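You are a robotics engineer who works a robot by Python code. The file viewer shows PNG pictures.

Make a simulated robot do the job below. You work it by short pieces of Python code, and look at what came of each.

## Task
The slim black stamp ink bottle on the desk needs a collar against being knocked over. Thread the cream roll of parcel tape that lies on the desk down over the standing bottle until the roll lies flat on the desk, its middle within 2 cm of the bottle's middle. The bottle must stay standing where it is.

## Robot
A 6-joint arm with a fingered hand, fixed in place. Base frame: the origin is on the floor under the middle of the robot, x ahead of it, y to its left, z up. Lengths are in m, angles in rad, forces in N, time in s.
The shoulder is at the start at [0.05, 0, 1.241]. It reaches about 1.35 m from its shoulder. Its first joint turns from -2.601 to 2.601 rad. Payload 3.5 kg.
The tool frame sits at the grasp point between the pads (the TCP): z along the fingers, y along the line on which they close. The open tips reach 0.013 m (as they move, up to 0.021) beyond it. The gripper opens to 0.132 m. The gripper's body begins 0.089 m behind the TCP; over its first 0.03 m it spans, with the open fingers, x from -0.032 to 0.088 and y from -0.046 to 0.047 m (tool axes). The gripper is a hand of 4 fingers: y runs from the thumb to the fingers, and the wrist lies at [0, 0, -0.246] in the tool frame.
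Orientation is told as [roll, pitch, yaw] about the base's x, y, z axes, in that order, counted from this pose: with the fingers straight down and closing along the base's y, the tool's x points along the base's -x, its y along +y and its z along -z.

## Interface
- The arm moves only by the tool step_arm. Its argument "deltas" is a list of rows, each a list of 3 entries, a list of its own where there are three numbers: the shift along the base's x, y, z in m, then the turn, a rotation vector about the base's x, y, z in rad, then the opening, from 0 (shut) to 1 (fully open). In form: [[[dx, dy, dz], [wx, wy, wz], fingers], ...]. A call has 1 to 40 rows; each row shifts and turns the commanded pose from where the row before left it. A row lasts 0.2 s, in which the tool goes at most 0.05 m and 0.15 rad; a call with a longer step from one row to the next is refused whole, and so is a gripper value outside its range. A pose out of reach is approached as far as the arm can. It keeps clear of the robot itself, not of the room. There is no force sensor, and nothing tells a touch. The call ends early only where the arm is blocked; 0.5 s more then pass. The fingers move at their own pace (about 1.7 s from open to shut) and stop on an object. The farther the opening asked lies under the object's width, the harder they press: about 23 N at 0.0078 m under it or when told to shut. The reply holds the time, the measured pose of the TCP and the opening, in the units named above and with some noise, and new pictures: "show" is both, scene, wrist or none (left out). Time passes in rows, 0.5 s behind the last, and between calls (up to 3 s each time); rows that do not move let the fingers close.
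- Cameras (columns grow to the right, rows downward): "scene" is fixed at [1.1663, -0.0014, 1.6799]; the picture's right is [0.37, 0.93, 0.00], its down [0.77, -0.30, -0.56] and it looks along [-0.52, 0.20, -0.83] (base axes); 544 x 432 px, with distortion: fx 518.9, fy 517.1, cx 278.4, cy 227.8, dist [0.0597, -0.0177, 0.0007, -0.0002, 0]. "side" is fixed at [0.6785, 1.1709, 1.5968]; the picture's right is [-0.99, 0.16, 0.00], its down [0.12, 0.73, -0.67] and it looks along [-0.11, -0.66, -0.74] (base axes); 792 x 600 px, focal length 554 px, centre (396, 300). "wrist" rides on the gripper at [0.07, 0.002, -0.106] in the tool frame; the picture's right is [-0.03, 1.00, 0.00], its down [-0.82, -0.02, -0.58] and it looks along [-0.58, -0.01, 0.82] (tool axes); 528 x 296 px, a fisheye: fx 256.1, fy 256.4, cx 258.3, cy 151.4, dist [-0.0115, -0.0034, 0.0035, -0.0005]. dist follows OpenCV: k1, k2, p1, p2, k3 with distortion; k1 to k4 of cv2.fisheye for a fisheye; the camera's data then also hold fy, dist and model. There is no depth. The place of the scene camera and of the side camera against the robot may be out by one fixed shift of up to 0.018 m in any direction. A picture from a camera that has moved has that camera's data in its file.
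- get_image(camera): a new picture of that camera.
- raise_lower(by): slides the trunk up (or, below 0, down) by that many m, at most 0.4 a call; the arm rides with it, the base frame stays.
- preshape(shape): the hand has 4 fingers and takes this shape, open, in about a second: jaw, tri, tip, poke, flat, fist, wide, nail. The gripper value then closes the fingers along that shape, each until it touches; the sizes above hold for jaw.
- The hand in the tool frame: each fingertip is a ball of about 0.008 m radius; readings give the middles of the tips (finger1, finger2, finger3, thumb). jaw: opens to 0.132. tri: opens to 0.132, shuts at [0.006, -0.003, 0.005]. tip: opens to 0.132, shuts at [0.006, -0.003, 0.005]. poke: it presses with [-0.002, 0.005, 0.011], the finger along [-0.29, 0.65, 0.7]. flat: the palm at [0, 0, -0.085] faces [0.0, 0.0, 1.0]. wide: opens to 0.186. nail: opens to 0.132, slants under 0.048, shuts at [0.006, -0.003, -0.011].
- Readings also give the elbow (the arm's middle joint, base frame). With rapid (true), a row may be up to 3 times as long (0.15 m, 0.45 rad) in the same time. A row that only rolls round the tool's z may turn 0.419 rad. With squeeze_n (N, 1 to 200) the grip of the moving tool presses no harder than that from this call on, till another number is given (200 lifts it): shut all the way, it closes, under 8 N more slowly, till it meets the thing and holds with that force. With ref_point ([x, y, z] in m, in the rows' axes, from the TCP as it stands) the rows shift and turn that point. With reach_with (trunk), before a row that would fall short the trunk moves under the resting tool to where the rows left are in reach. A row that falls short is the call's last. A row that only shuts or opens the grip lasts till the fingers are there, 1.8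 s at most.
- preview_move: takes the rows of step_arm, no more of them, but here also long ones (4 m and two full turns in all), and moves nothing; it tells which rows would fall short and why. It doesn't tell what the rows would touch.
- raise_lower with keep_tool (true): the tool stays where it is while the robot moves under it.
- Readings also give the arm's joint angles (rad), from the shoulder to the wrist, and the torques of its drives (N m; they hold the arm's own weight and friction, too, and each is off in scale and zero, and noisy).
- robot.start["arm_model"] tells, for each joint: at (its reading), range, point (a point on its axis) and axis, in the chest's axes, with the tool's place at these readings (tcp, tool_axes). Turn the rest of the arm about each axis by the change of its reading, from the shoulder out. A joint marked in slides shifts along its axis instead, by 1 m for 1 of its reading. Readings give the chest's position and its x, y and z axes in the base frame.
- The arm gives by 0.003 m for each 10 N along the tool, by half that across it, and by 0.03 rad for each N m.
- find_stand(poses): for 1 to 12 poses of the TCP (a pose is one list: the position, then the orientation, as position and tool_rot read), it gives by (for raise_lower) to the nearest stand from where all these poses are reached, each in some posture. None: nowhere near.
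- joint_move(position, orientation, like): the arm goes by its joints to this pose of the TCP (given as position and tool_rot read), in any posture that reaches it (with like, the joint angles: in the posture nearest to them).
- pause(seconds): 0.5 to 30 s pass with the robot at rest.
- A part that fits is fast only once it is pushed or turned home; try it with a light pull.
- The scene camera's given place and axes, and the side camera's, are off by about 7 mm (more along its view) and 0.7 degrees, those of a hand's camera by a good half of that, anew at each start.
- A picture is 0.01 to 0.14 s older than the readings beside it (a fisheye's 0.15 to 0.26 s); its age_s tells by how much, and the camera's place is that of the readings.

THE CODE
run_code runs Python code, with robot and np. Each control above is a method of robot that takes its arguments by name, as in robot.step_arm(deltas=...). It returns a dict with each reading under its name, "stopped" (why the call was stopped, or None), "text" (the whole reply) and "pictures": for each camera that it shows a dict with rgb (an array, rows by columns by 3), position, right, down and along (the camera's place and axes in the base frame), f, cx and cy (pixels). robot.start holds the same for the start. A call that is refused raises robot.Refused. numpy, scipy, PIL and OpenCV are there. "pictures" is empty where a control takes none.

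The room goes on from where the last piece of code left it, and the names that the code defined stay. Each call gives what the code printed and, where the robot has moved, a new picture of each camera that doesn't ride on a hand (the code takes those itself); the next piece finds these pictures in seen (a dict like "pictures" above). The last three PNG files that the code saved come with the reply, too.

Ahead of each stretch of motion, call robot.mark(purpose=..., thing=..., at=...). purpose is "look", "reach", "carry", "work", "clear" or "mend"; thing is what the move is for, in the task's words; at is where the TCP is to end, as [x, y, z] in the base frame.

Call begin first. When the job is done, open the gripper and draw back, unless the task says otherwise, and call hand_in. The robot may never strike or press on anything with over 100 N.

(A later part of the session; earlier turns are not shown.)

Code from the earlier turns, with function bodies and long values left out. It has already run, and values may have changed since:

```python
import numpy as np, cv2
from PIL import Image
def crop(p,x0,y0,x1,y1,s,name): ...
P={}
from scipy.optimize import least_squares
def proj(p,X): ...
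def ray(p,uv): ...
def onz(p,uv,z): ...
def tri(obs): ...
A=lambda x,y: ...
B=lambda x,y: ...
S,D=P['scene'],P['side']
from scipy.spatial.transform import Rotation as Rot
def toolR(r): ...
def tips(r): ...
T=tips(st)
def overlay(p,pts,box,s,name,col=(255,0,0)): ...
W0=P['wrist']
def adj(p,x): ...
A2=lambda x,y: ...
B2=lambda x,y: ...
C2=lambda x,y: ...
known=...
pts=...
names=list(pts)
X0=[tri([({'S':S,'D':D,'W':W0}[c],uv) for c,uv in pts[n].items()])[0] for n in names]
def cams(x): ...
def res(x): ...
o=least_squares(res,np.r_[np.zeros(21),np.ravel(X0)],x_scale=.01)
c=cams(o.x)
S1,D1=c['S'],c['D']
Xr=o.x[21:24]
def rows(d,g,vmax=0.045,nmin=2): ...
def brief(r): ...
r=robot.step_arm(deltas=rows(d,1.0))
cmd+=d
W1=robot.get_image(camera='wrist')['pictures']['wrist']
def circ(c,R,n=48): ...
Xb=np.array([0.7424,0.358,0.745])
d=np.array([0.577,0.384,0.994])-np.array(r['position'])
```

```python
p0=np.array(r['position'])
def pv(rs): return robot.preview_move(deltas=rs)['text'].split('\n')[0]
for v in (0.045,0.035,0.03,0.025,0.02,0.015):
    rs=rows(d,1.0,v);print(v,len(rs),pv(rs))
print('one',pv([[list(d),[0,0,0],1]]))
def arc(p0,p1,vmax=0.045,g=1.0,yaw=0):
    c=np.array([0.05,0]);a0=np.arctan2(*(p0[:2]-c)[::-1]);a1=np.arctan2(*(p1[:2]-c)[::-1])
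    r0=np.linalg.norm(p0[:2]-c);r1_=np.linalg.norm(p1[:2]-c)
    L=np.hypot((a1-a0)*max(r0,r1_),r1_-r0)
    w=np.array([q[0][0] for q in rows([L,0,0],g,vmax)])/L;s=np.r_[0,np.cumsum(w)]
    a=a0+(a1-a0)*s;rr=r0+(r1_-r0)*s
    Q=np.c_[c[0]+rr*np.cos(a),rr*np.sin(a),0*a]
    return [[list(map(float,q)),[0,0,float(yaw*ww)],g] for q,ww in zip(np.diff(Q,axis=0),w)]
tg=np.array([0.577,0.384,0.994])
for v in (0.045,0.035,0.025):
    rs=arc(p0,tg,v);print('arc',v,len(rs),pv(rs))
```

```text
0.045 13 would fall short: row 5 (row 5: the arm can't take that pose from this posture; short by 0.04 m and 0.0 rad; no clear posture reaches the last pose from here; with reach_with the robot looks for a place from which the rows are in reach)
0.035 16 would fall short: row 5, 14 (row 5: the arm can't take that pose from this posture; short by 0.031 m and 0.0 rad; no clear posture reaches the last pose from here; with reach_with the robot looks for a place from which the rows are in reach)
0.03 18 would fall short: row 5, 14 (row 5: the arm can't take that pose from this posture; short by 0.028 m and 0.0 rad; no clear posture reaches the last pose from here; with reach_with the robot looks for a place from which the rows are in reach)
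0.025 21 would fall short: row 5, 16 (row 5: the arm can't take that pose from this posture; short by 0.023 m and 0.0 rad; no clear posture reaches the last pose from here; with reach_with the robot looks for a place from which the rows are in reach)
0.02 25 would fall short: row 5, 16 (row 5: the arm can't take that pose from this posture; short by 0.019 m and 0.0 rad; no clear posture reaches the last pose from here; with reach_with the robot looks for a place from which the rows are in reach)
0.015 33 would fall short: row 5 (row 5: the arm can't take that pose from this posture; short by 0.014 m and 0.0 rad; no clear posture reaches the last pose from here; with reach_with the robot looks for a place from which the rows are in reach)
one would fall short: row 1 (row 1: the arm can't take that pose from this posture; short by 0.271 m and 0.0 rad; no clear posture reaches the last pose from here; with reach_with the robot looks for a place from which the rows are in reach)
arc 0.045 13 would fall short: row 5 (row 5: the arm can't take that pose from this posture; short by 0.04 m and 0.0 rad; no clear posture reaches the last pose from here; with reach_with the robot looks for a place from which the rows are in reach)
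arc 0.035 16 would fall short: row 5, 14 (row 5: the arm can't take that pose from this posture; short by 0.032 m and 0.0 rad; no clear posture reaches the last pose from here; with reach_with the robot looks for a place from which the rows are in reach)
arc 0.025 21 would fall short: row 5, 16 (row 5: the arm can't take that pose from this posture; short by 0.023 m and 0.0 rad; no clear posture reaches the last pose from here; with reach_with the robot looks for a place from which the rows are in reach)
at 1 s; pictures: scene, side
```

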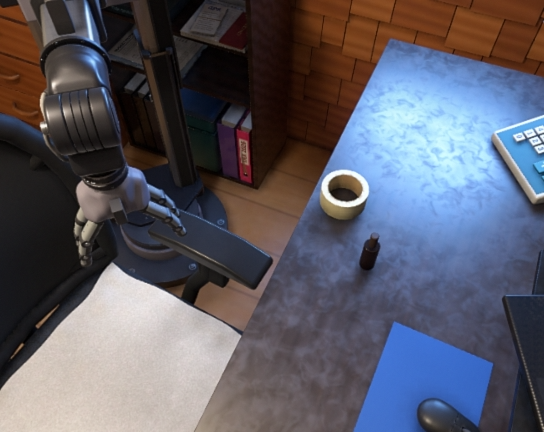

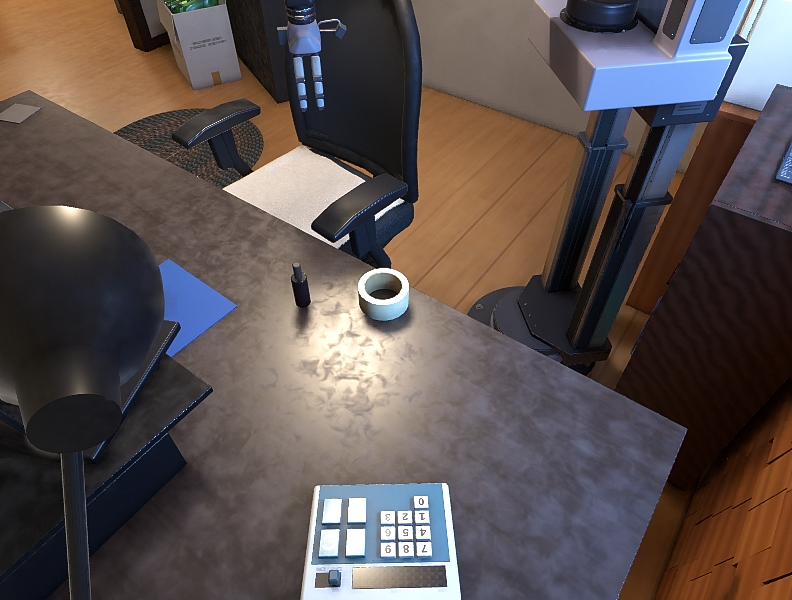

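```python
def pv(rs,**k): return robot.preview_move(deltas=rs,**k)['text'].split('\n')[0][:150]
for dz in (-0.03,-0.01,-0.003,-0.001,-0.0003,0.0003,0.001,0.003,0.01,0.03):
    rs=rows(d,1.0);rs[0][0][2]=dz;print(dz,pv(rs))
for dz in (-0.1,-0.05,-0.03,-0.01,-0.003,0.003,0.01,0.03,0.05): print('z only',dz,pv([[[0,0,dz],[0,0,0],1]]))
print('zeros',pv([[[0,0,0],[0,0,0],1]]*20))
for yaw in(0.2,0.4,0.72): print('yaw',yaw,pv(arc(p0,tg,0.045,yaw=yaw)))
for z in (0.994,0.9944,0.9,0.787): print(z,robot.find_stand(poses=[[0.577,0.384,z,0,0,0]])['text'])
try: print(pv(rows(d,1.0),reach_with='trunk'))
except Exception as e: print(e)
```

```text
-0.03 would fall short: row 1, 5 (row 1: the arm can't take that pose from this posture; short by 0.033 m and 0.0 rad; no clear posture reaches the last pos
-0.01 would fall short: row 1, 5 (row 1: the arm can't take that pose from this posture; short by 0.016 m and 0.0 rad; no clear posture reaches the last pos
-0.003 would fall short: row 1, 5 (row 1: the arm can't take that pose from this posture; short by 0.008 m and 0.0 rad; no clear posture reaches the last pos
-0.001 would fall short: row 3 (row 3: the arm can't take that pose from this posture; short by 0.033 m and 0.0 rad; no clear posture reaches the last pose f
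-0.0003 would fall short: row 3 (row 3: the arm can't take that pose from this posture; short by 0.011 m and 0.0 rad; no clear posture reaches the last pose f
0.0003 would fall short: row 5 (row 5: the arm can't take that pose from this posture; short by 0.04 m and 0.0 rad; no clear posture reaches the last pose fr
0.001 would fall short: row 5 (row 5: the arm can't take that pose from this posture; short by 0.02 m and 0.0 rad; no clear posture reaches the last pose fr
0.003 would fall short: row 1, 5 (row 1: the arm can't take that pose from this posture; short by 0.007 m and 0.0 rad; another posture of the arm reaches th
0.01 would fall short: row 1, 5 (row 1: the arm can't take that pose from this posture; short by 0.015 m and 0.0 rad; no clear posture reaches the last pos
0.03 would fall short: row 1, 5 (row 1: the arm can't take that pose from this posture; short by 0.033 m and 0.0 rad; no clear posture reaches the last pos
z only -0.1 would fall short: row 1 (row 1: the arm can't take that pose from this posture; short by 0.1 m and 0.0 rad; no clear posture reaches the last pose fro
z only -0.05 would fall short: row 1 (row 1: the arm can't take that pose from this posture; short by 0.05 m and 0.0 rad; no clear posture reaches the last pose fr
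z only -0.03 would fall short: row 1 (row 1: the arm can't take that pose from this posture; short by 0.03 m and 0.0 rad; no clear posture reaches the last pose fr
z only -0.01 would fall short: row 1 (row 1: the arm can't take that pose from this posture; short by 0.011 m and 0.0 rad; no clear posture reaches the last pose f
z only -0.003 would fall short: row 1 (row 1: the arm can't take that pose from this posture; short by 0.004 m and 0.0 rad; no clear posture reaches the last pose f
z only 0.003 every row is in reach
z only 0.01 would fall short: row 1 (row 1: the arm can't take that pose from this posture; short by 0.009 m and 0.0 rad; no clear posture reaches the last pose f
z only 0.03 would fall short: row 1 (row 1: the arm can't take that pose from this posture; short by 0.03 m and 0.0 rad; no clear posture reaches the last pose fr
z only 0.05 would fall short: row 1 (row 1: the arm can't take that pose from this posture; short by 0.05 m and 0.0 rad; no clear posture reaches the last pose fr
zeros every row is in reach
yaw 0.2 would fall short: row 5 (row 5: the arm can't take that pose from this posture; short by 0.04 m and 0.017 rad; no clear posture reaches the last pose 
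yaw 0.4 would fall short: row 5 (row 5: the arm can't take that pose from this posture; short by 0.04 m and 0.035 rad; no clear posture reaches the last pose 
yaw 0.72 would fall short: row 5 (row 5: the arm can't take that pose from this posture; short by 0.04 m and 0.07 rad; no clear posture reaches the last pose f
0.994 by: 0.0
0.9944 by: 0.0
0.9 by: None
0.787 by: None
would fall short: row 5 (row 5: the arm can't take that pose from this posture; short by 0.04 m and 0.0 rad; no clear posture reaches the last pose fr
at 1 s; pictures: scene, side
```

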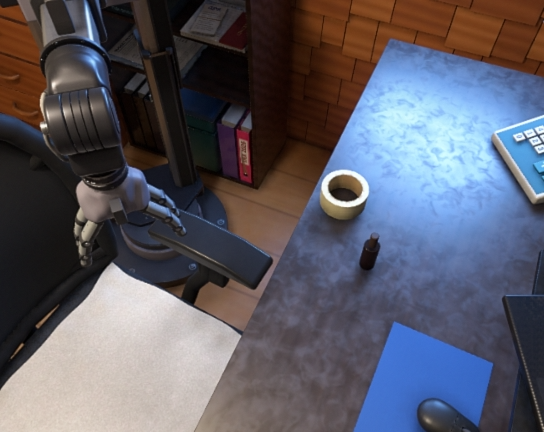

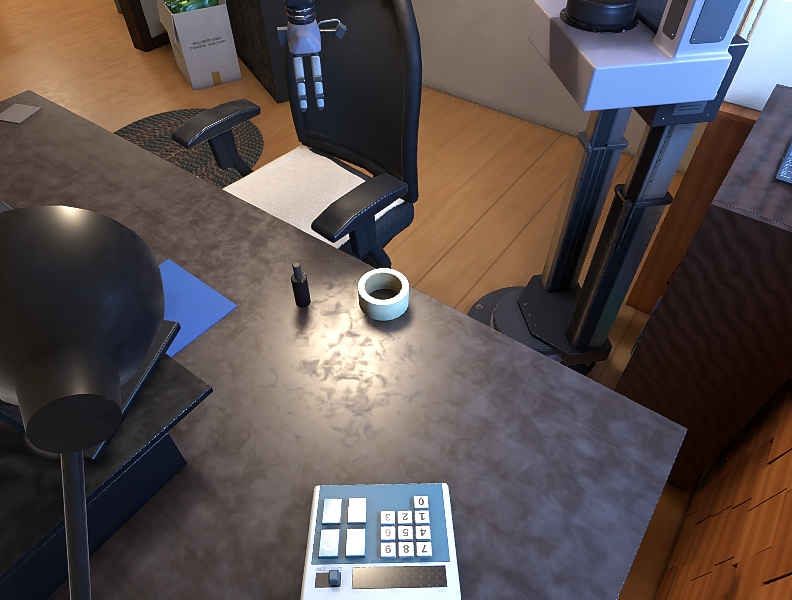

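```python
for dz in np.arange(0.0004,0.0021,0.0001):
    rs=rows(d,1.0);rs[0][0][2]=float(dz);print(round(dz,4),pv(rs)[:110])
print(robot.preview_move(deltas=[[[0,0,0],[0,0,0],1]])['text'])
```

```text
0.0004 would fall short: row 5 (row 5: the arm can't take that pose from this posture; short by 0.04 m and 0.0 rad; n
0.0005 would fall short: row 5 (row 5: the arm can't take that pose from this posture; short by 0.03 m and 0.0 rad; n
0.0006 would fall short: row 5 (row 5: the arm can't take that pose from this posture; short by 0.03 m and 0.0 rad; n
0.0007 would fall short: row 5 (row 5: the arm can't take that pose from this posture; short by 0.03 m and 0.0 rad; n
0.0008 would fall short: row 5 (row 5: the arm can't take that pose from this posture; short by 0.03 m and 0.0 rad; n
0.0009 would fall short: row 5 (row 5: the arm can't take that pose from this posture; short by 0.02 m and 0.0 rad; n
0.001 would fall short: row 5 (row 5: the arm can't take that pose from this posture; short by 0.02 m and 0.0 rad; n
0.0011 would fall short: row 5 (row 5: the arm can't take that pose from this posture; short by 0.02 m and 0.0 rad; n
0.0012 would fall short: row 5 (row 5: the arm can't take that pose from this posture; short by 0.02 m and 0.0 rad; n
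0.0013 would fall short: row 5 (row 5: the arm can't take that pose from this posture; short by 0.01 m and 0.0 rad; n
0.0014 would fall short: row 5 (row 5: the arm can't take that pose from this posture; short by 0.01 m and 0.0 rad; n
0.0015 would fall short: row 5 (row 5: the arm can't take that pose from this posture; short by 0.01 m and 0.0 rad; a
0.0016 would fall short: row 5 (row 5: the arm can't take that pose from this posture; short by 0.01 m and 0.0 rad; a
0.0017 every row is in reach
0.0018 every row is in reach
0.0019 every row is in reach
0.002 every row is in reach
every row is in reach
fingertips at the last pose, as now bent (base frame): [[0.658, 0.015, 0.986], [0.694, 0.015, 0.986], [0.694, -0.133, 0.986], [0.658, -0.133, 0.986]]
at 1 s; pictures: scene, side
```

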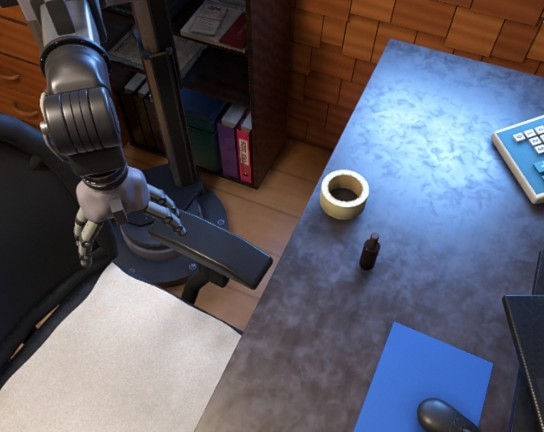

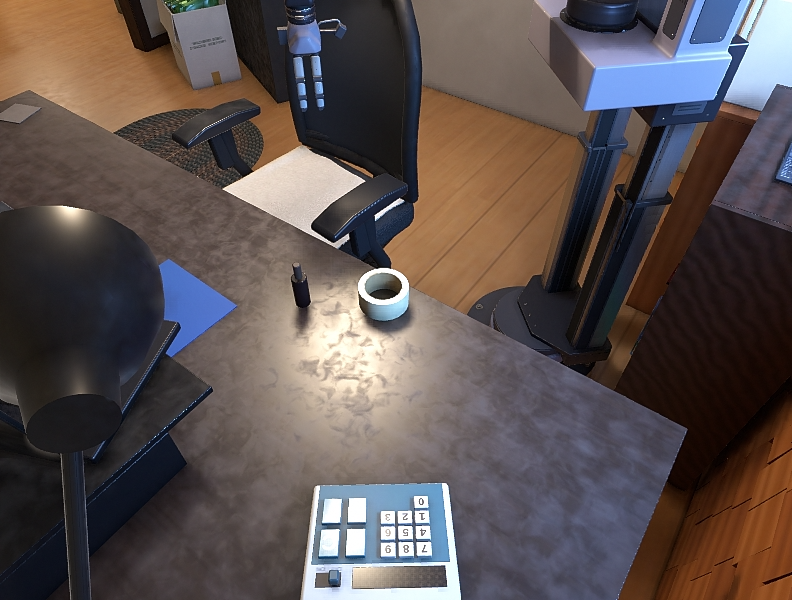

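```python
def fixz(rs,verbose=True):
    if pv(rs).startswith('every'):
        base_ok=True
    else: base_ok=False
    ok=[]
    def mk(dz):
        q=[[list(a),list(b),g] for a,b,g in rs];n=min(4,len(q))
        for i in range(n): q[i][0][2]+=float(dz)/n
        return q
    for dz in np.arange(-0.004,0.00501,0.0005):
        if pv(mk(dz)).startswith('every'): ok.append(round(float(dz),4))
    if verbose: print('base ok',base_ok,'dz ok',ok)
    if not ok: return None
    return mk(float(np.median(ok)))
rs=fixz(rows(d,1.0))
if rs:
    robot.mark(purpose='reach',thing='cream roll of parcel tape',at=[0.577,0.384,0.787])
    r=robot.step_arm(deltas=rs);print(r['text'])
    W1=robot.get_image(camera='wrist')['pictures']['wrist'];r1=r
    overlay(W1,np.r_[circ(Xr,.0515),circ(Xr,.037),circ(Xb,.016,12),circ(Xb+[0,0,.108],.008,8)],(150,0,370,220),5,'a.png')
    Image.fromarray(W1['rgb']).resize((1056,592),Image.BICUBIC).save('b.png')
```

```text
base ok False dz ok [0.002, 0.0025, 0.003, 0.0035, 0.004, 0.0045]
t: 4.4
position: [0.5753, 0.3849, 0.9941]
tool_rot: [-0.002, 0.001, 0.0]
gripper_width: 0.1319
shape: jaw
fingertips: [[0.0176, 0.0739, 0.0045], [-0.0181, 0.0736, 0.005], [-0.018, -0.0744, 0.0051], [0.0181, -0.074, 0.0048]]
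joint angles: [-0.634, 0.0, 0.086, 0.086, -0.002, -1.571, -0.935]
joint torques: [0.41, -0.06, 0.25, 0.17, 0.1, 0.08, -0.05]
elbow: [0.4957, 0.3296, 1.2405]
joints allow a turn about the tool's z of: [3.84, -1.92]
trunk travel left (down, up): [-0.906, 0.064]
chest position: [-0.0012, 0.0002, 1.2407]
chest axes: [[1.0, 0.0, 0.0], [0.0, 1.0, 0.0], [0.0, 0.0, 1.0]]
at 4 s; pictures: scene, side, a.png, b.png
```

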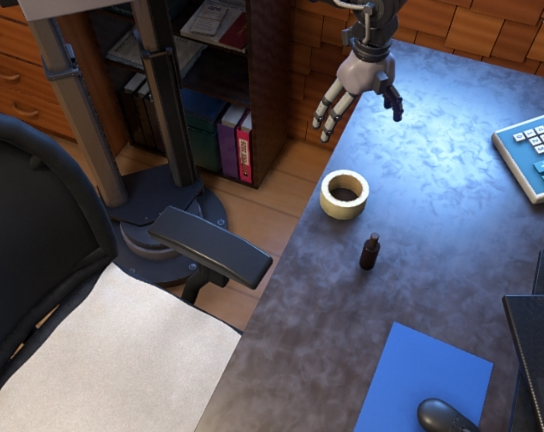

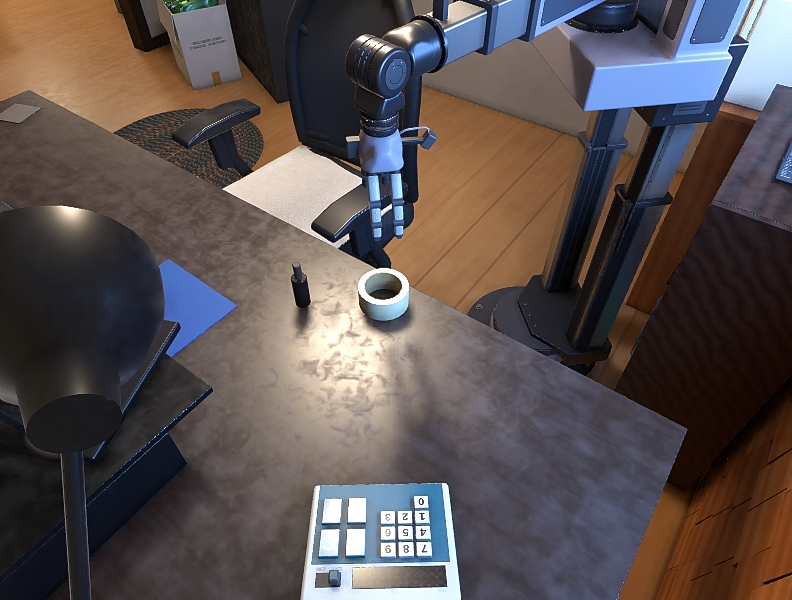

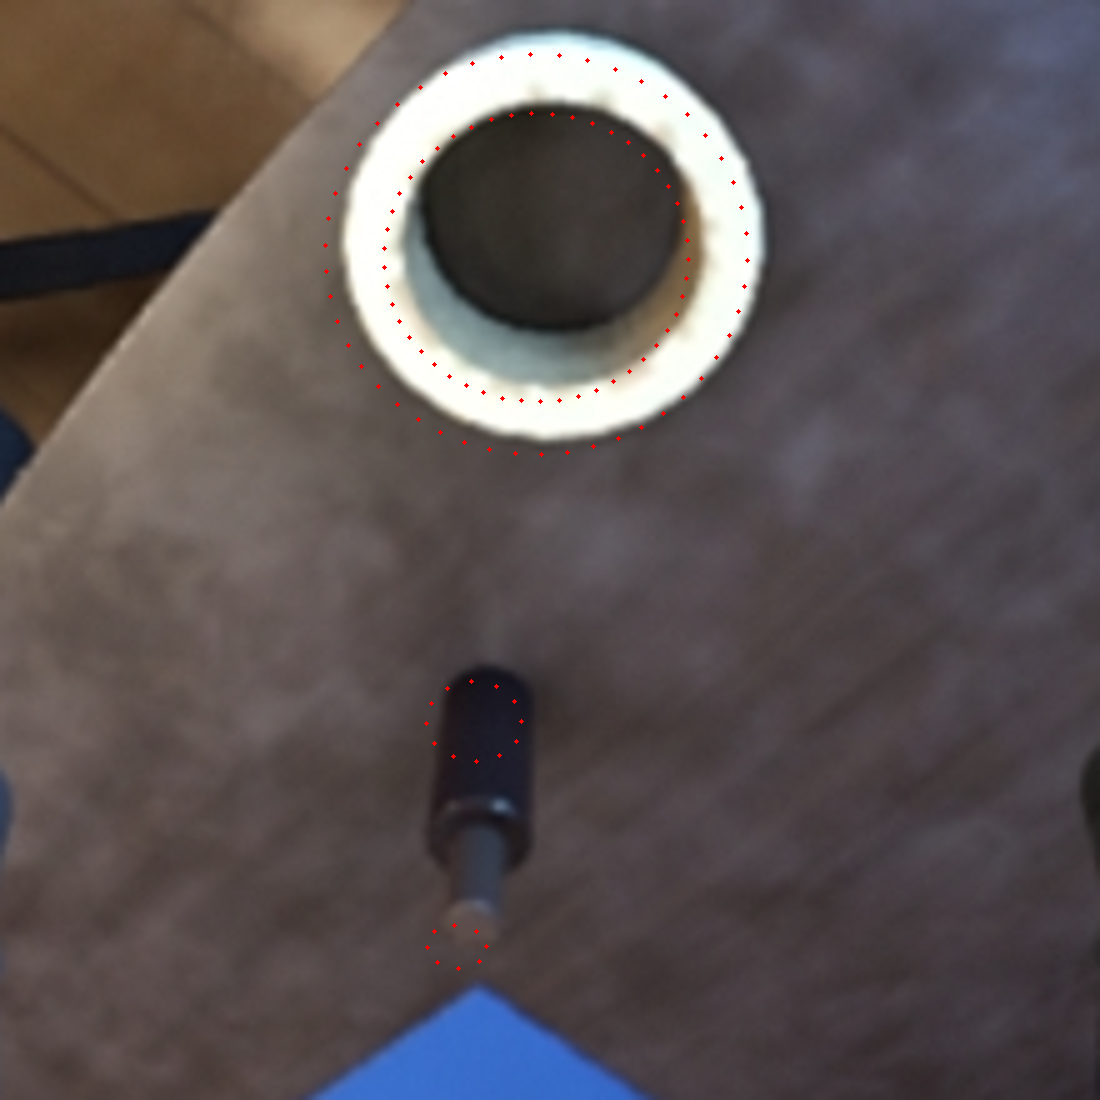

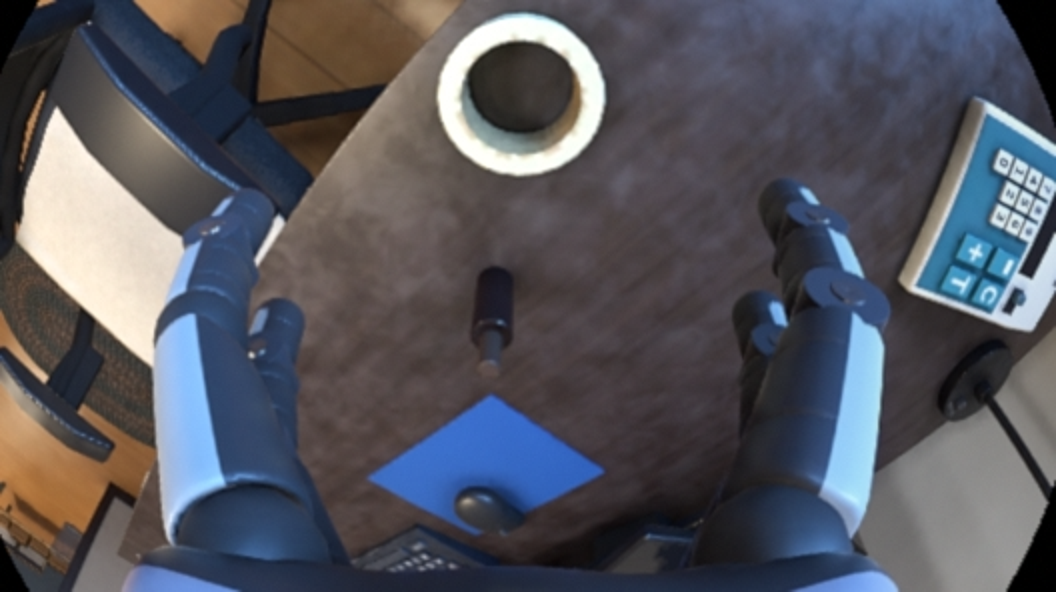

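```python
Sa,Da=seen['scene'],seen['side']
T1=tips(r1)
overlay(adj(Sa,o.x[0:6]+np.r_[o.x[18:21],0,0,0]),T1,(300,60,420,160),9,'a.png')
overlay(adj(Da,o.x[6:12]+np.r_[o.x[18:21],0,0,0]),T1,(350,160,430,250),10,'b.png')
Wm=None
print(W1['position'],W0['position'])
```

```text
[0.5055 0.3875 1.1012] [ 0.6303 -0.1638  1.1012]
at 4 s; pictures: a.png, b.png
```

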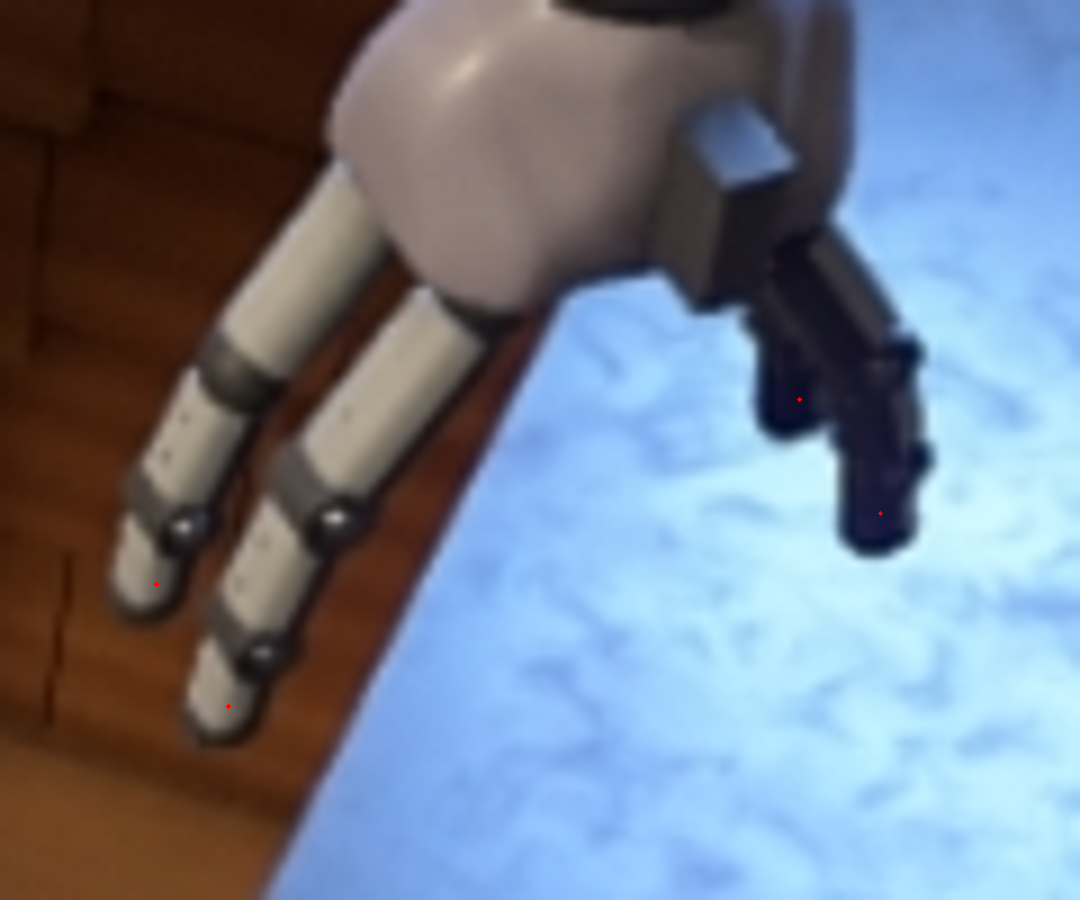

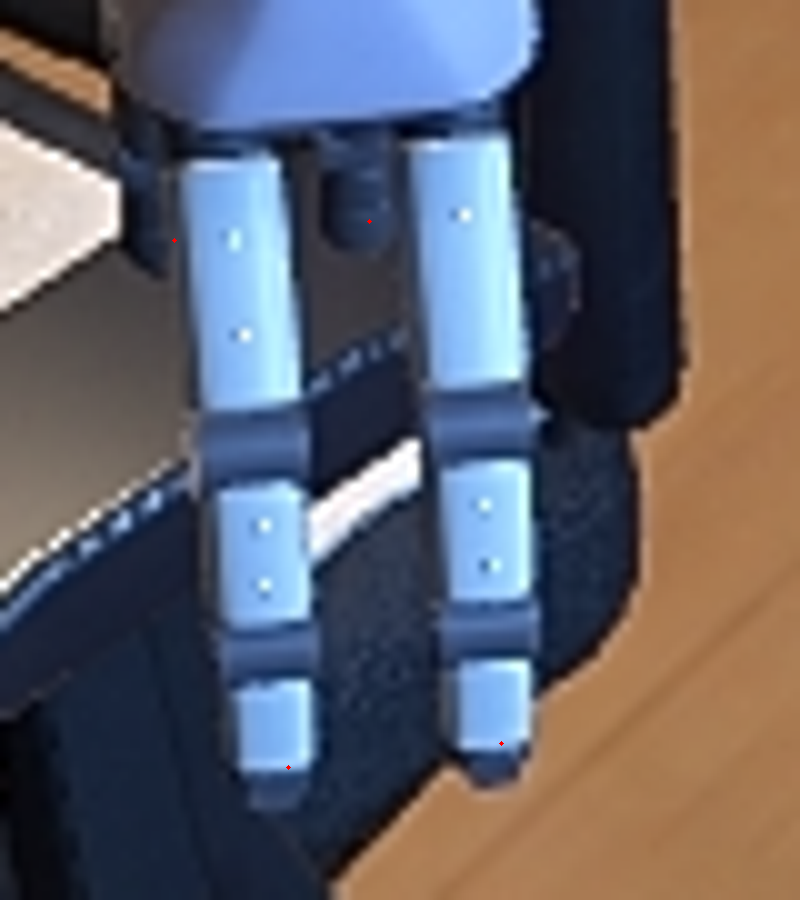

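```python
A3=lambda x,y:(300+x/9-.5,60+y/9-.5)
B3=lambda x,y:(350+x/10-.5,160+y/10-.5)
C3=lambda x,y:(150+x/5-.5,y/5-.5)
known+=[('S',T1[1],A3(877,518)),('S',T1[0],A3(790,403)),('S',T1[2],A3(220,709)),('S',T1[3],A3(147,587)),
        ('D',T1[1],B3(276,769)),('D',T1[0],B3(491,747)),('D',T1[3],B3(357,220))]
pts['cap']['W1']=C3(471,925);pts['pad']['W1']=C3(478,983);pts['pad2']['W1']=(605/2-.5,470/2-.5);pts['base']['W1']=C3(488,707)
# roll top edges in the hand picture
edge={'W1':[(C3(*q),0) for q in[(343,240),(765,235),(552,440),(410,385),(700,385)]]+[(C3(*q),1) for q in[(403,245),(703,240),(553,102),(553,386)]]}
WW={'W':W0,'W1':W1}
def cams(x): 
    s=x[18:21]
    c={'S':adj(S,x[0:6]+np.r_[s,0,0,0]),'D':adj(D,x[6:12]+np.r_[s,0,0,0])}
    for k,w in WW.items(): c[k]=adj(w,x[12:18])
    return c
def res2(x):
    r=list(res(x[:-2]));c=cams(x);X=x[21:24]
    for k,E in edge.items():
        for uv,i in E:
            Q=proj(c[k],circ(X,x[-2+i],720));r.append(np.min(np.linalg.norm(Q-uv,axis=1))/.7)
    for k,F,e in[('S',A,[(130,215),(513,245),(186,215),(461,235)]),('D',B,[(623,295),(1033,290),(680,293),(976,287)])]:
        for j,q in enumerate(e):
            Q=proj(c[k],circ(X,x[-2+j//2],720));r.append(np.min(np.linalg.norm(Q-F(*q),axis=1))/.7)
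    return np.array(r)
o2=least_squares(res2,np.r_[o.x,.0515,.037],x_scale=.01)
print(np.round(o2.x[:21],4),o2.cost,o2.x[-2:])
for n,X in zip(names,o2.x[21:-2].reshape(-1,3)): print(n,X.round(4))
```

```text
[ 0.0037 -0.0039 -0.0032  0.0081 -0.0032 -0.0066 -0.0026 -0.0011  0.0041
 -0.0035  0.0047  0.001  -0.0016  0.0006  0.0047 -0.0065 -0.0057  0.0023
  0.0028 -0.0128  0.0024] 19.38901170177295 [0.05222587 0.03719466]
roll [0.5754 0.3868 0.7904]
cap [0.7417 0.3607 0.8517]
sh [0.7418 0.3601 0.816 ]
base [0.7423 0.361  0.7428]
pad [0.8778 0.3499 0.7426]
pad2 [1.0142 0.4786 0.7423]
desk [0.1014 0.7644 0.7424]
at 4 s; pictures: none, as the robot has not moved
```

```python
X=o2.x[21:-2].reshape(-1,3);Xr=X[0];Xcap=X[1];Xb=X[3];Ro,Ri=o2.x[-2:]
c=cams(o2.x);xs=o2.x
def cal(name,p):
    if name=='wrist': return adj(p,xs[12:18])
    return adj(p,(xs[0:6] if name=='scene' else xs[6:12])+np.r_[xs[18:21],0,0,0])
def shot(n): return cal(n,robot.get_image(camera=n)['pictures'][n])
robot.mark(purpose='reach',thing='cream roll of parcel tape',at=[0.575,0.386,0.781])
r=robot.raise_lower(by=-0.213);print(r['text'])
W2=shot('wrist');S2=shot('scene');D2=shot('side')
M=np.r_[circ(Xr,Ro),circ(Xr,Ri),circ(Xb,.016,12),circ(Xcap,.008,8),tips(r)]
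overlay(W2,M,(0,0,528,296),3,'a.png');overlay(S2,M,(290,120,410,280),6,'b.png');overlay(D2,M,(280,210,440,335),7,'c.png')
```

```text
t: 7.1
position: [0.5747, 0.3857, 0.7807]
tool_rot: [0.0, 0.001, 0.0]
gripper_width: 0.1319
shape: jaw
fingertips: [[0.0176, 0.0739, 0.0045], [-0.0181, 0.0736, 0.005], [-0.018, -0.0744, 0.0051], [0.0181, -0.074, 0.0048]]
joint angles: [-0.634, 0.0, 0.086, 0.086, 0.0, -1.571, -0.937]
joint torques: [-0.01, -0.05, -0.09, -0.05, 0.01, -0.02, 0.0]
elbow: [0.4941, 0.3266, 1.0265]
trunk travel left (down, up): [-0.693, 0.277]
chest position: [0.0, 0.0017, 1.027]
chest axes: [[1.0, 0.0, 0.0], [0.0, 1.0, 0.0], [0.0, 0.0, 1.0]]
at 7 s; pictures: scene, side, a.png, b.png, c.png
```

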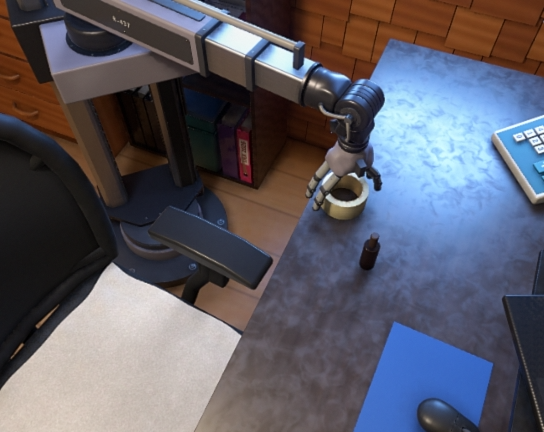

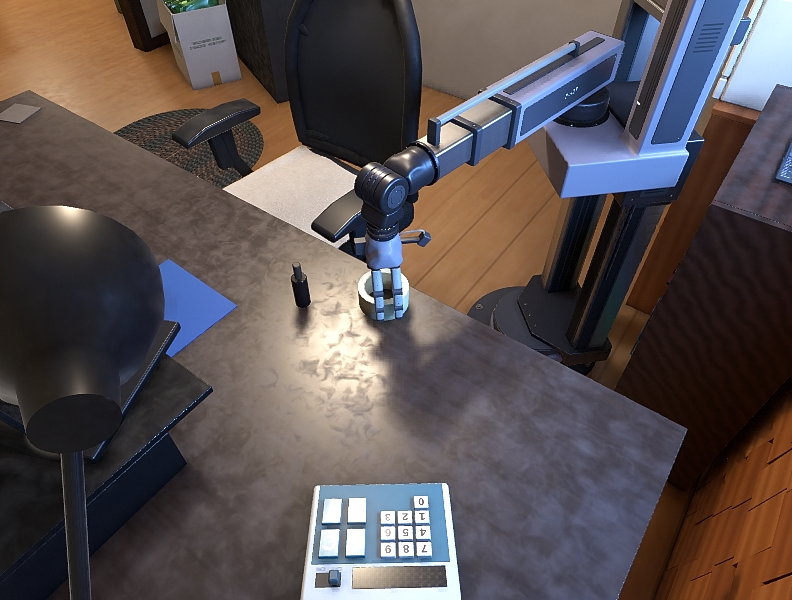

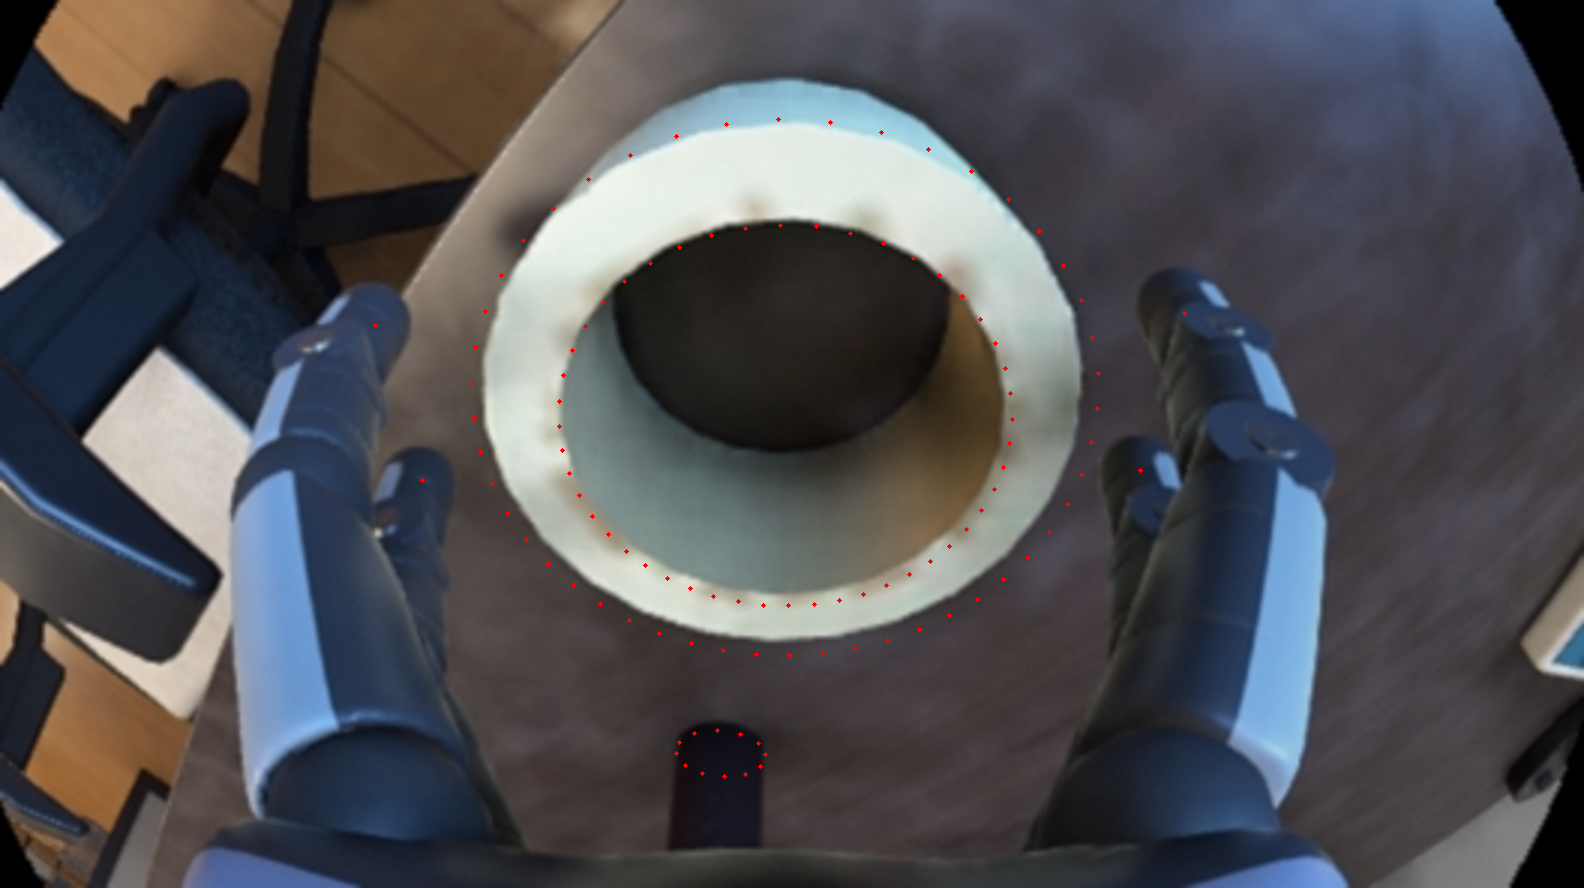

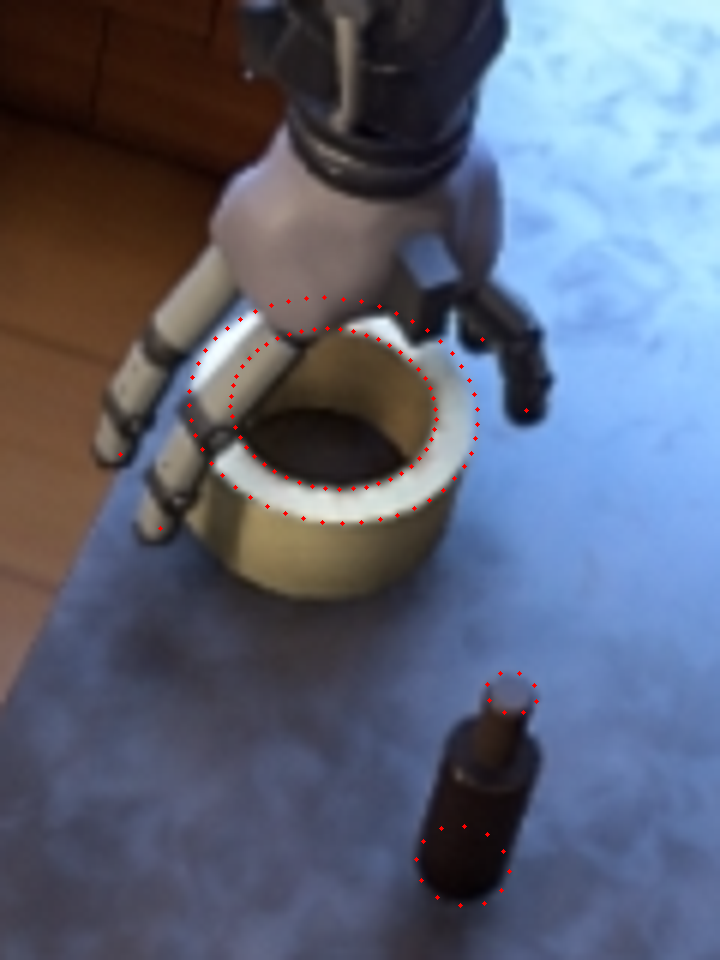

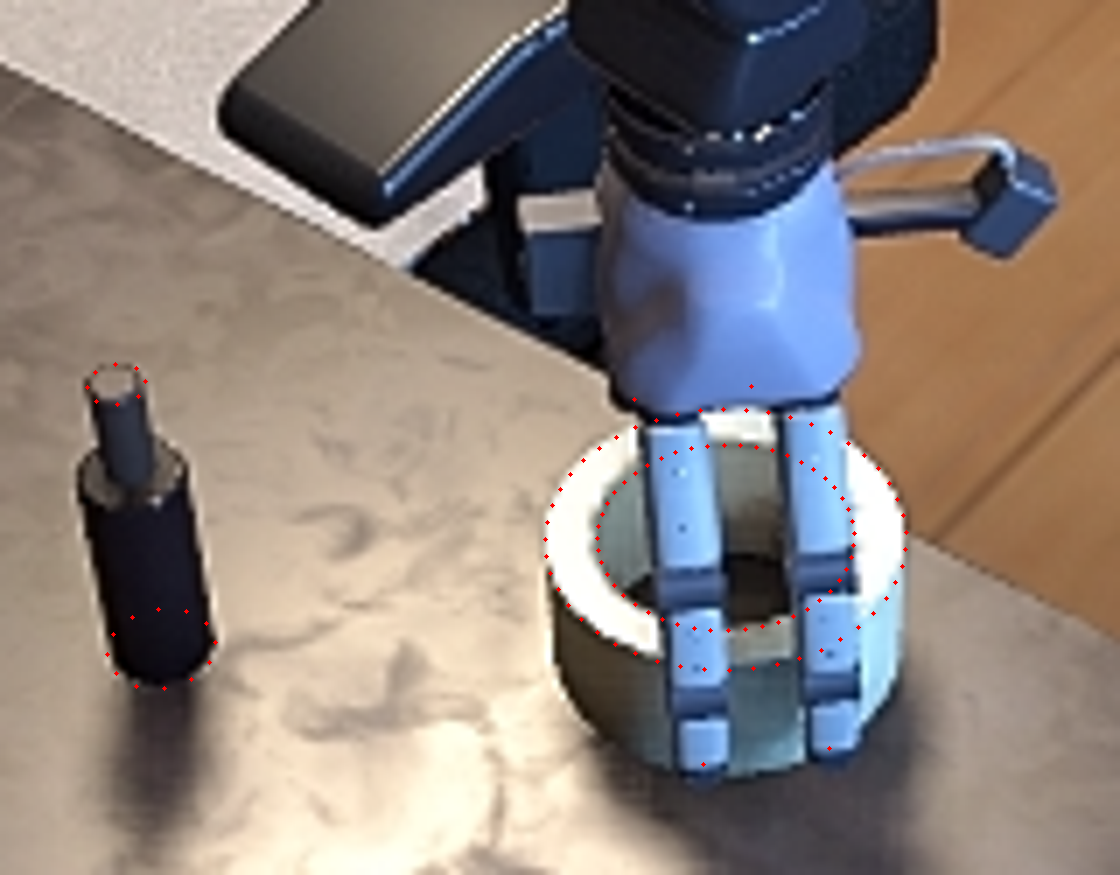

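```python
robot.mark(purpose='reach',thing='cream roll of parcel tape',at=[0.575,0.386,0.781])
r=robot.step_arm(deltas=[[[0,0,0],[0,0,0],0.0]],squeeze_n=15);print(r['text']);rg=r
W3=shot('wrist');S3=shot('scene');D3=shot('side')
M=np.r_[circ(Xr,Ro),circ(Xr,Ri),circ(Xb,.016,12),circ(Xcap,.008,8),tips(r)]
overlay(W3,M,(0,0,528,296),3,'a.png');overlay(S3,M,(290,120,410,280),6,'b.png');overlay(D3,M,(280,210,440,335),7,'c.png')
```

```text
t: 9.7
position: [0.5751, 0.3854, 0.781]
tool_rot: [0.0, 0.001, 0.0]
gripper_width: 0.0901
shape: jaw
fingertips: [[0.0174, 0.0511, 0.0063], [-0.018, 0.0534, 0.0058], [-0.0185, -0.0531, 0.0055], [0.0183, -0.0528, 0.0045]]
joint angles: [-0.634, 0.0, 0.086, 0.086, 0.0, -1.571, -0.937]
joint torques: [0.3, -0.08, -0.19, -0.22, 0.01, 0.03, -0.01]
elbow: [0.4916, 0.3251, 1.0281]
joints allow a turn about the tool's z of: [3.84, -1.92]
trunk travel left (down, up): [-0.693, 0.277]
chest position: [-0.0007, 0.0006, 1.0279]
chest axes: [[1.0, 0.0, -0.0001], [0.0, 1.0, 0.0], [0.0001, 0.0, 1.0]]
at 10 s; pictures: scene, side, a.png, b.png, c.png
```

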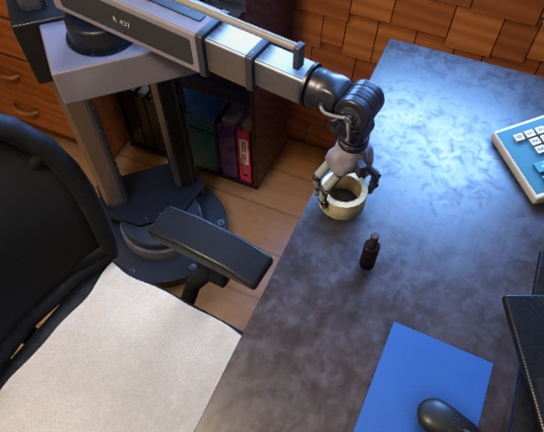

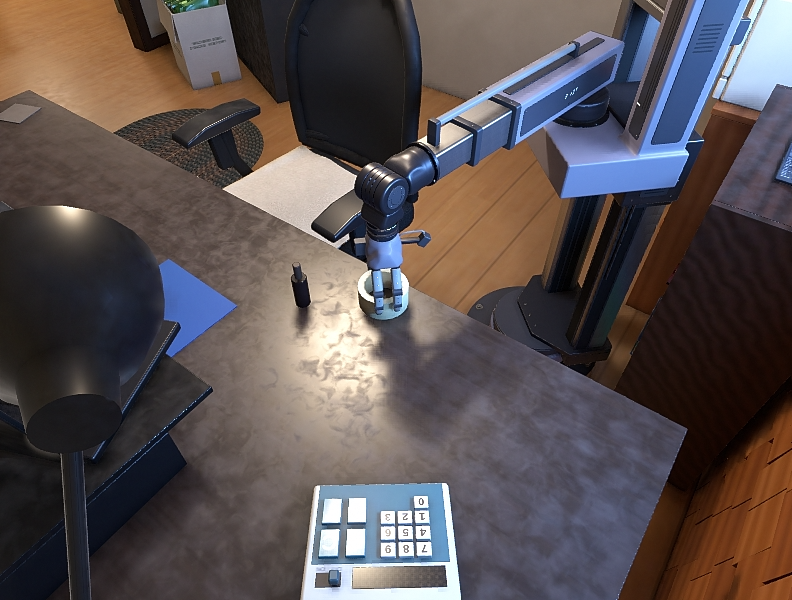

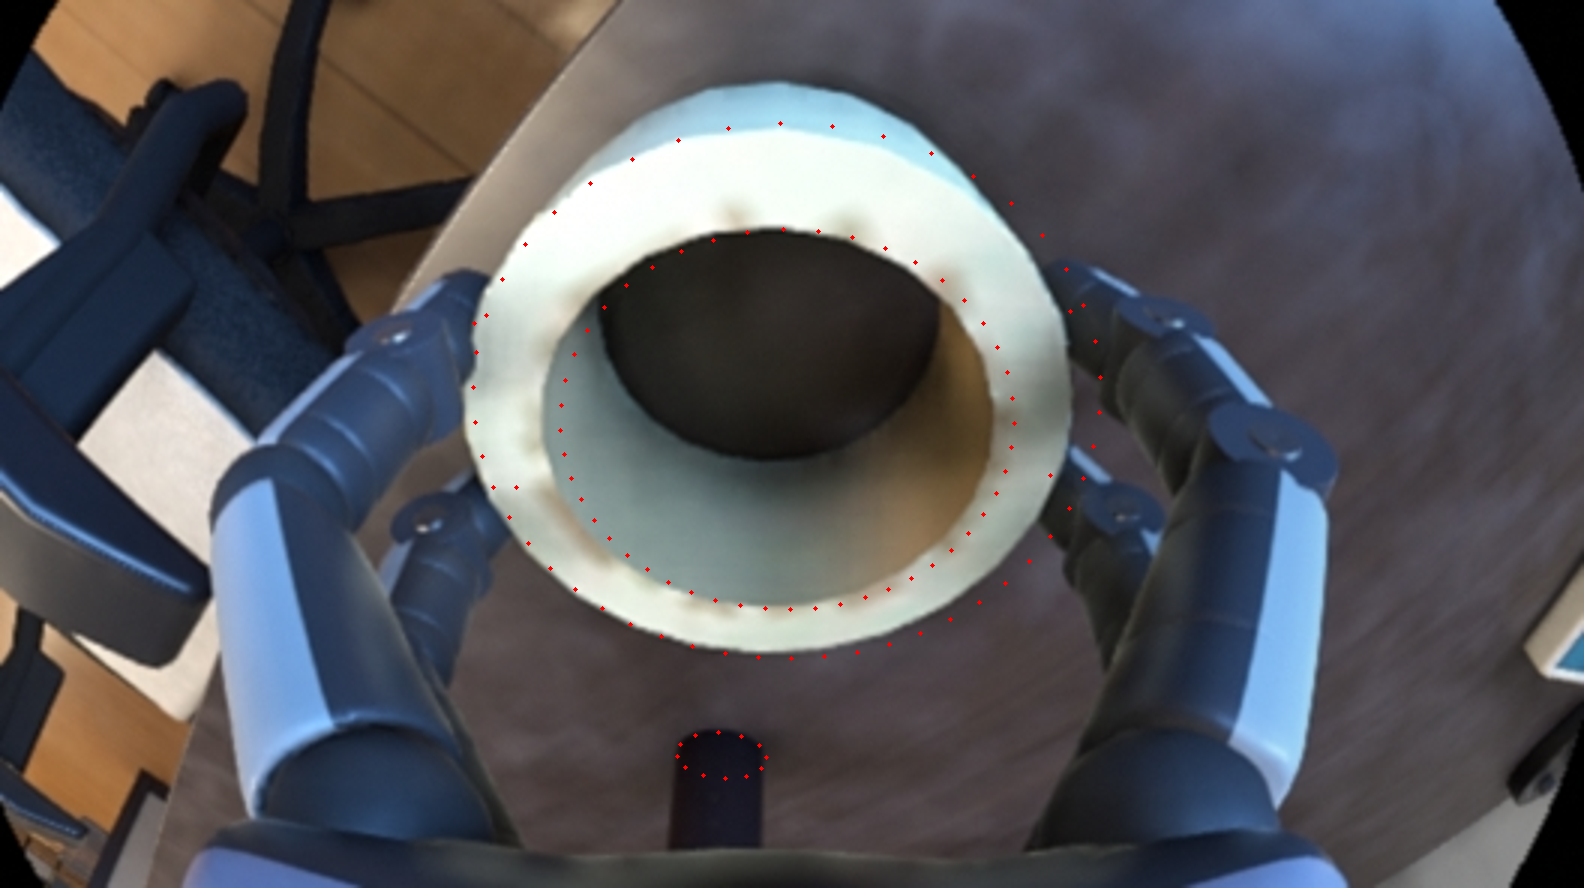

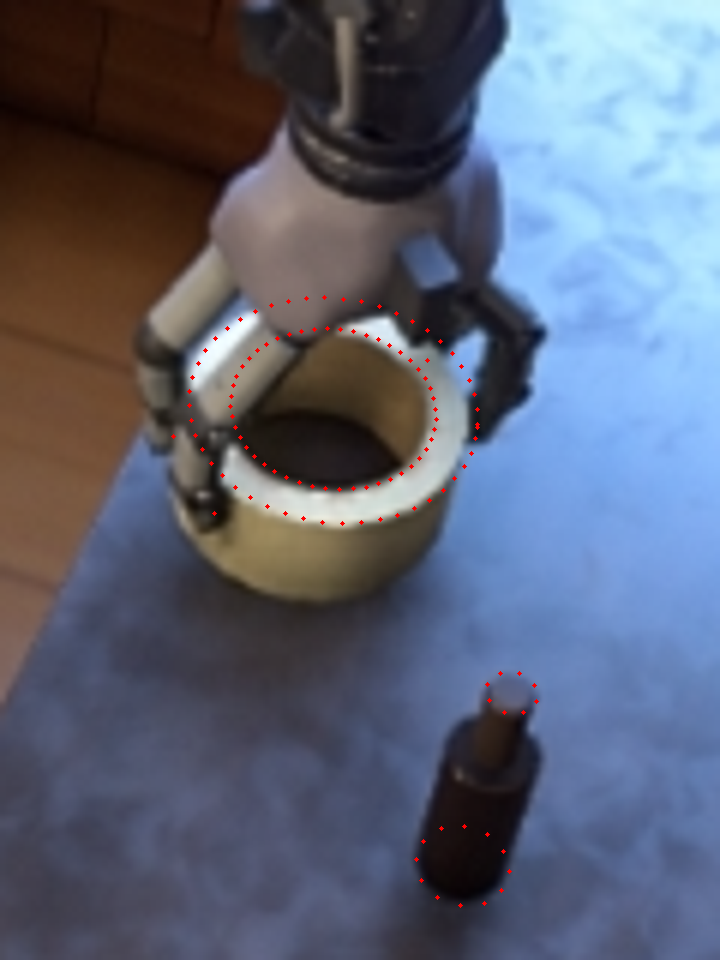

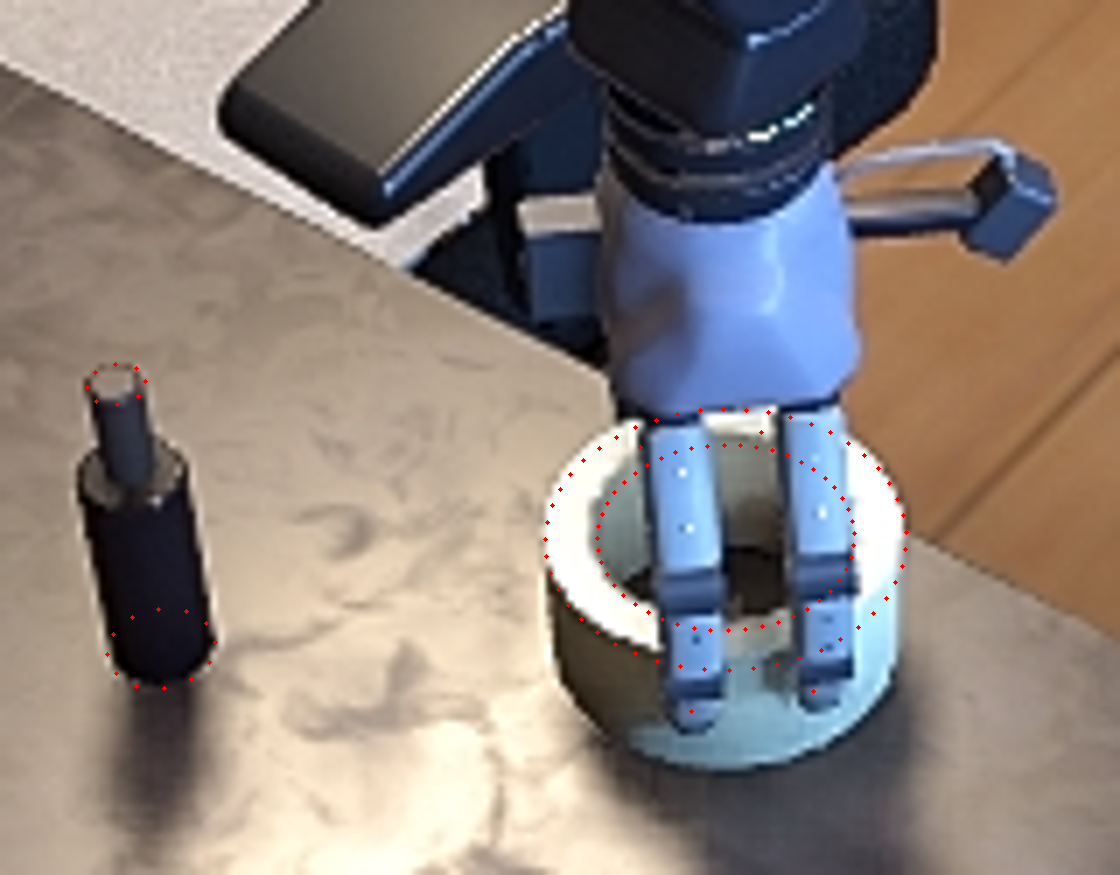

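```python
robot.mark(purpose='carry',thing='cream roll of parcel tape',at=[0.742,0.361,0.781])
r=robot.raise_lower(by=0.14);print(r['text'])
W4=shot('wrist');S4=shot('scene');D4=shot('side')
def model(r):
    p=np.array(r['position']);t=p+[0,0,Xr[2]-0.781];b=p+[0,0,Xb[2]-0.781]
    return np.r_[circ(t,Ro-.001),circ(t,Ri),circ(b,Ro-.001,24),circ(Xb,.016,12),circ(Xcap,.008,8),tips(r)]
M=model(r)
overlay(W4,M,(0,0,528,296),3,'a.png');overlay(S4,M,(290,90,420,280),5,'b.png');overlay(D4,M,(280,170,440,335),6,'c.png')
```

```text
t: 11.8
position: [0.5752, 0.3856, 0.921]
tool_rot: [0.0, 0.001, 0.0]
gripper_width: 0.0897
shape: jaw
fingertips: [[0.0174, 0.0511, 0.0063], [-0.018, 0.0534, 0.0058], [-0.0185, -0.0531, 0.0055], [0.0183, -0.0528, 0.0045]]
joint angles: [-0.634, 0.0, 0.086, 0.086, 0.0, -1.571, -0.937]
joint torques: [-0.02, -0.05, -0.11, -0.14, -0.02, -0.03, 0.0]
elbow: [0.4951, 0.3265, 1.1661]
trunk travel left (down, up): [-0.833, 0.137]
chest position: [-0.0003, 0.0009, 1.1664]
chest axes: [[1.0, 0.0, -0.0001], [0.0, 1.0, -0.0001], [0.0001, 0.0001, 1.0]]
at 12 s; pictures: scene, side, a.png, b.png, c.png
```

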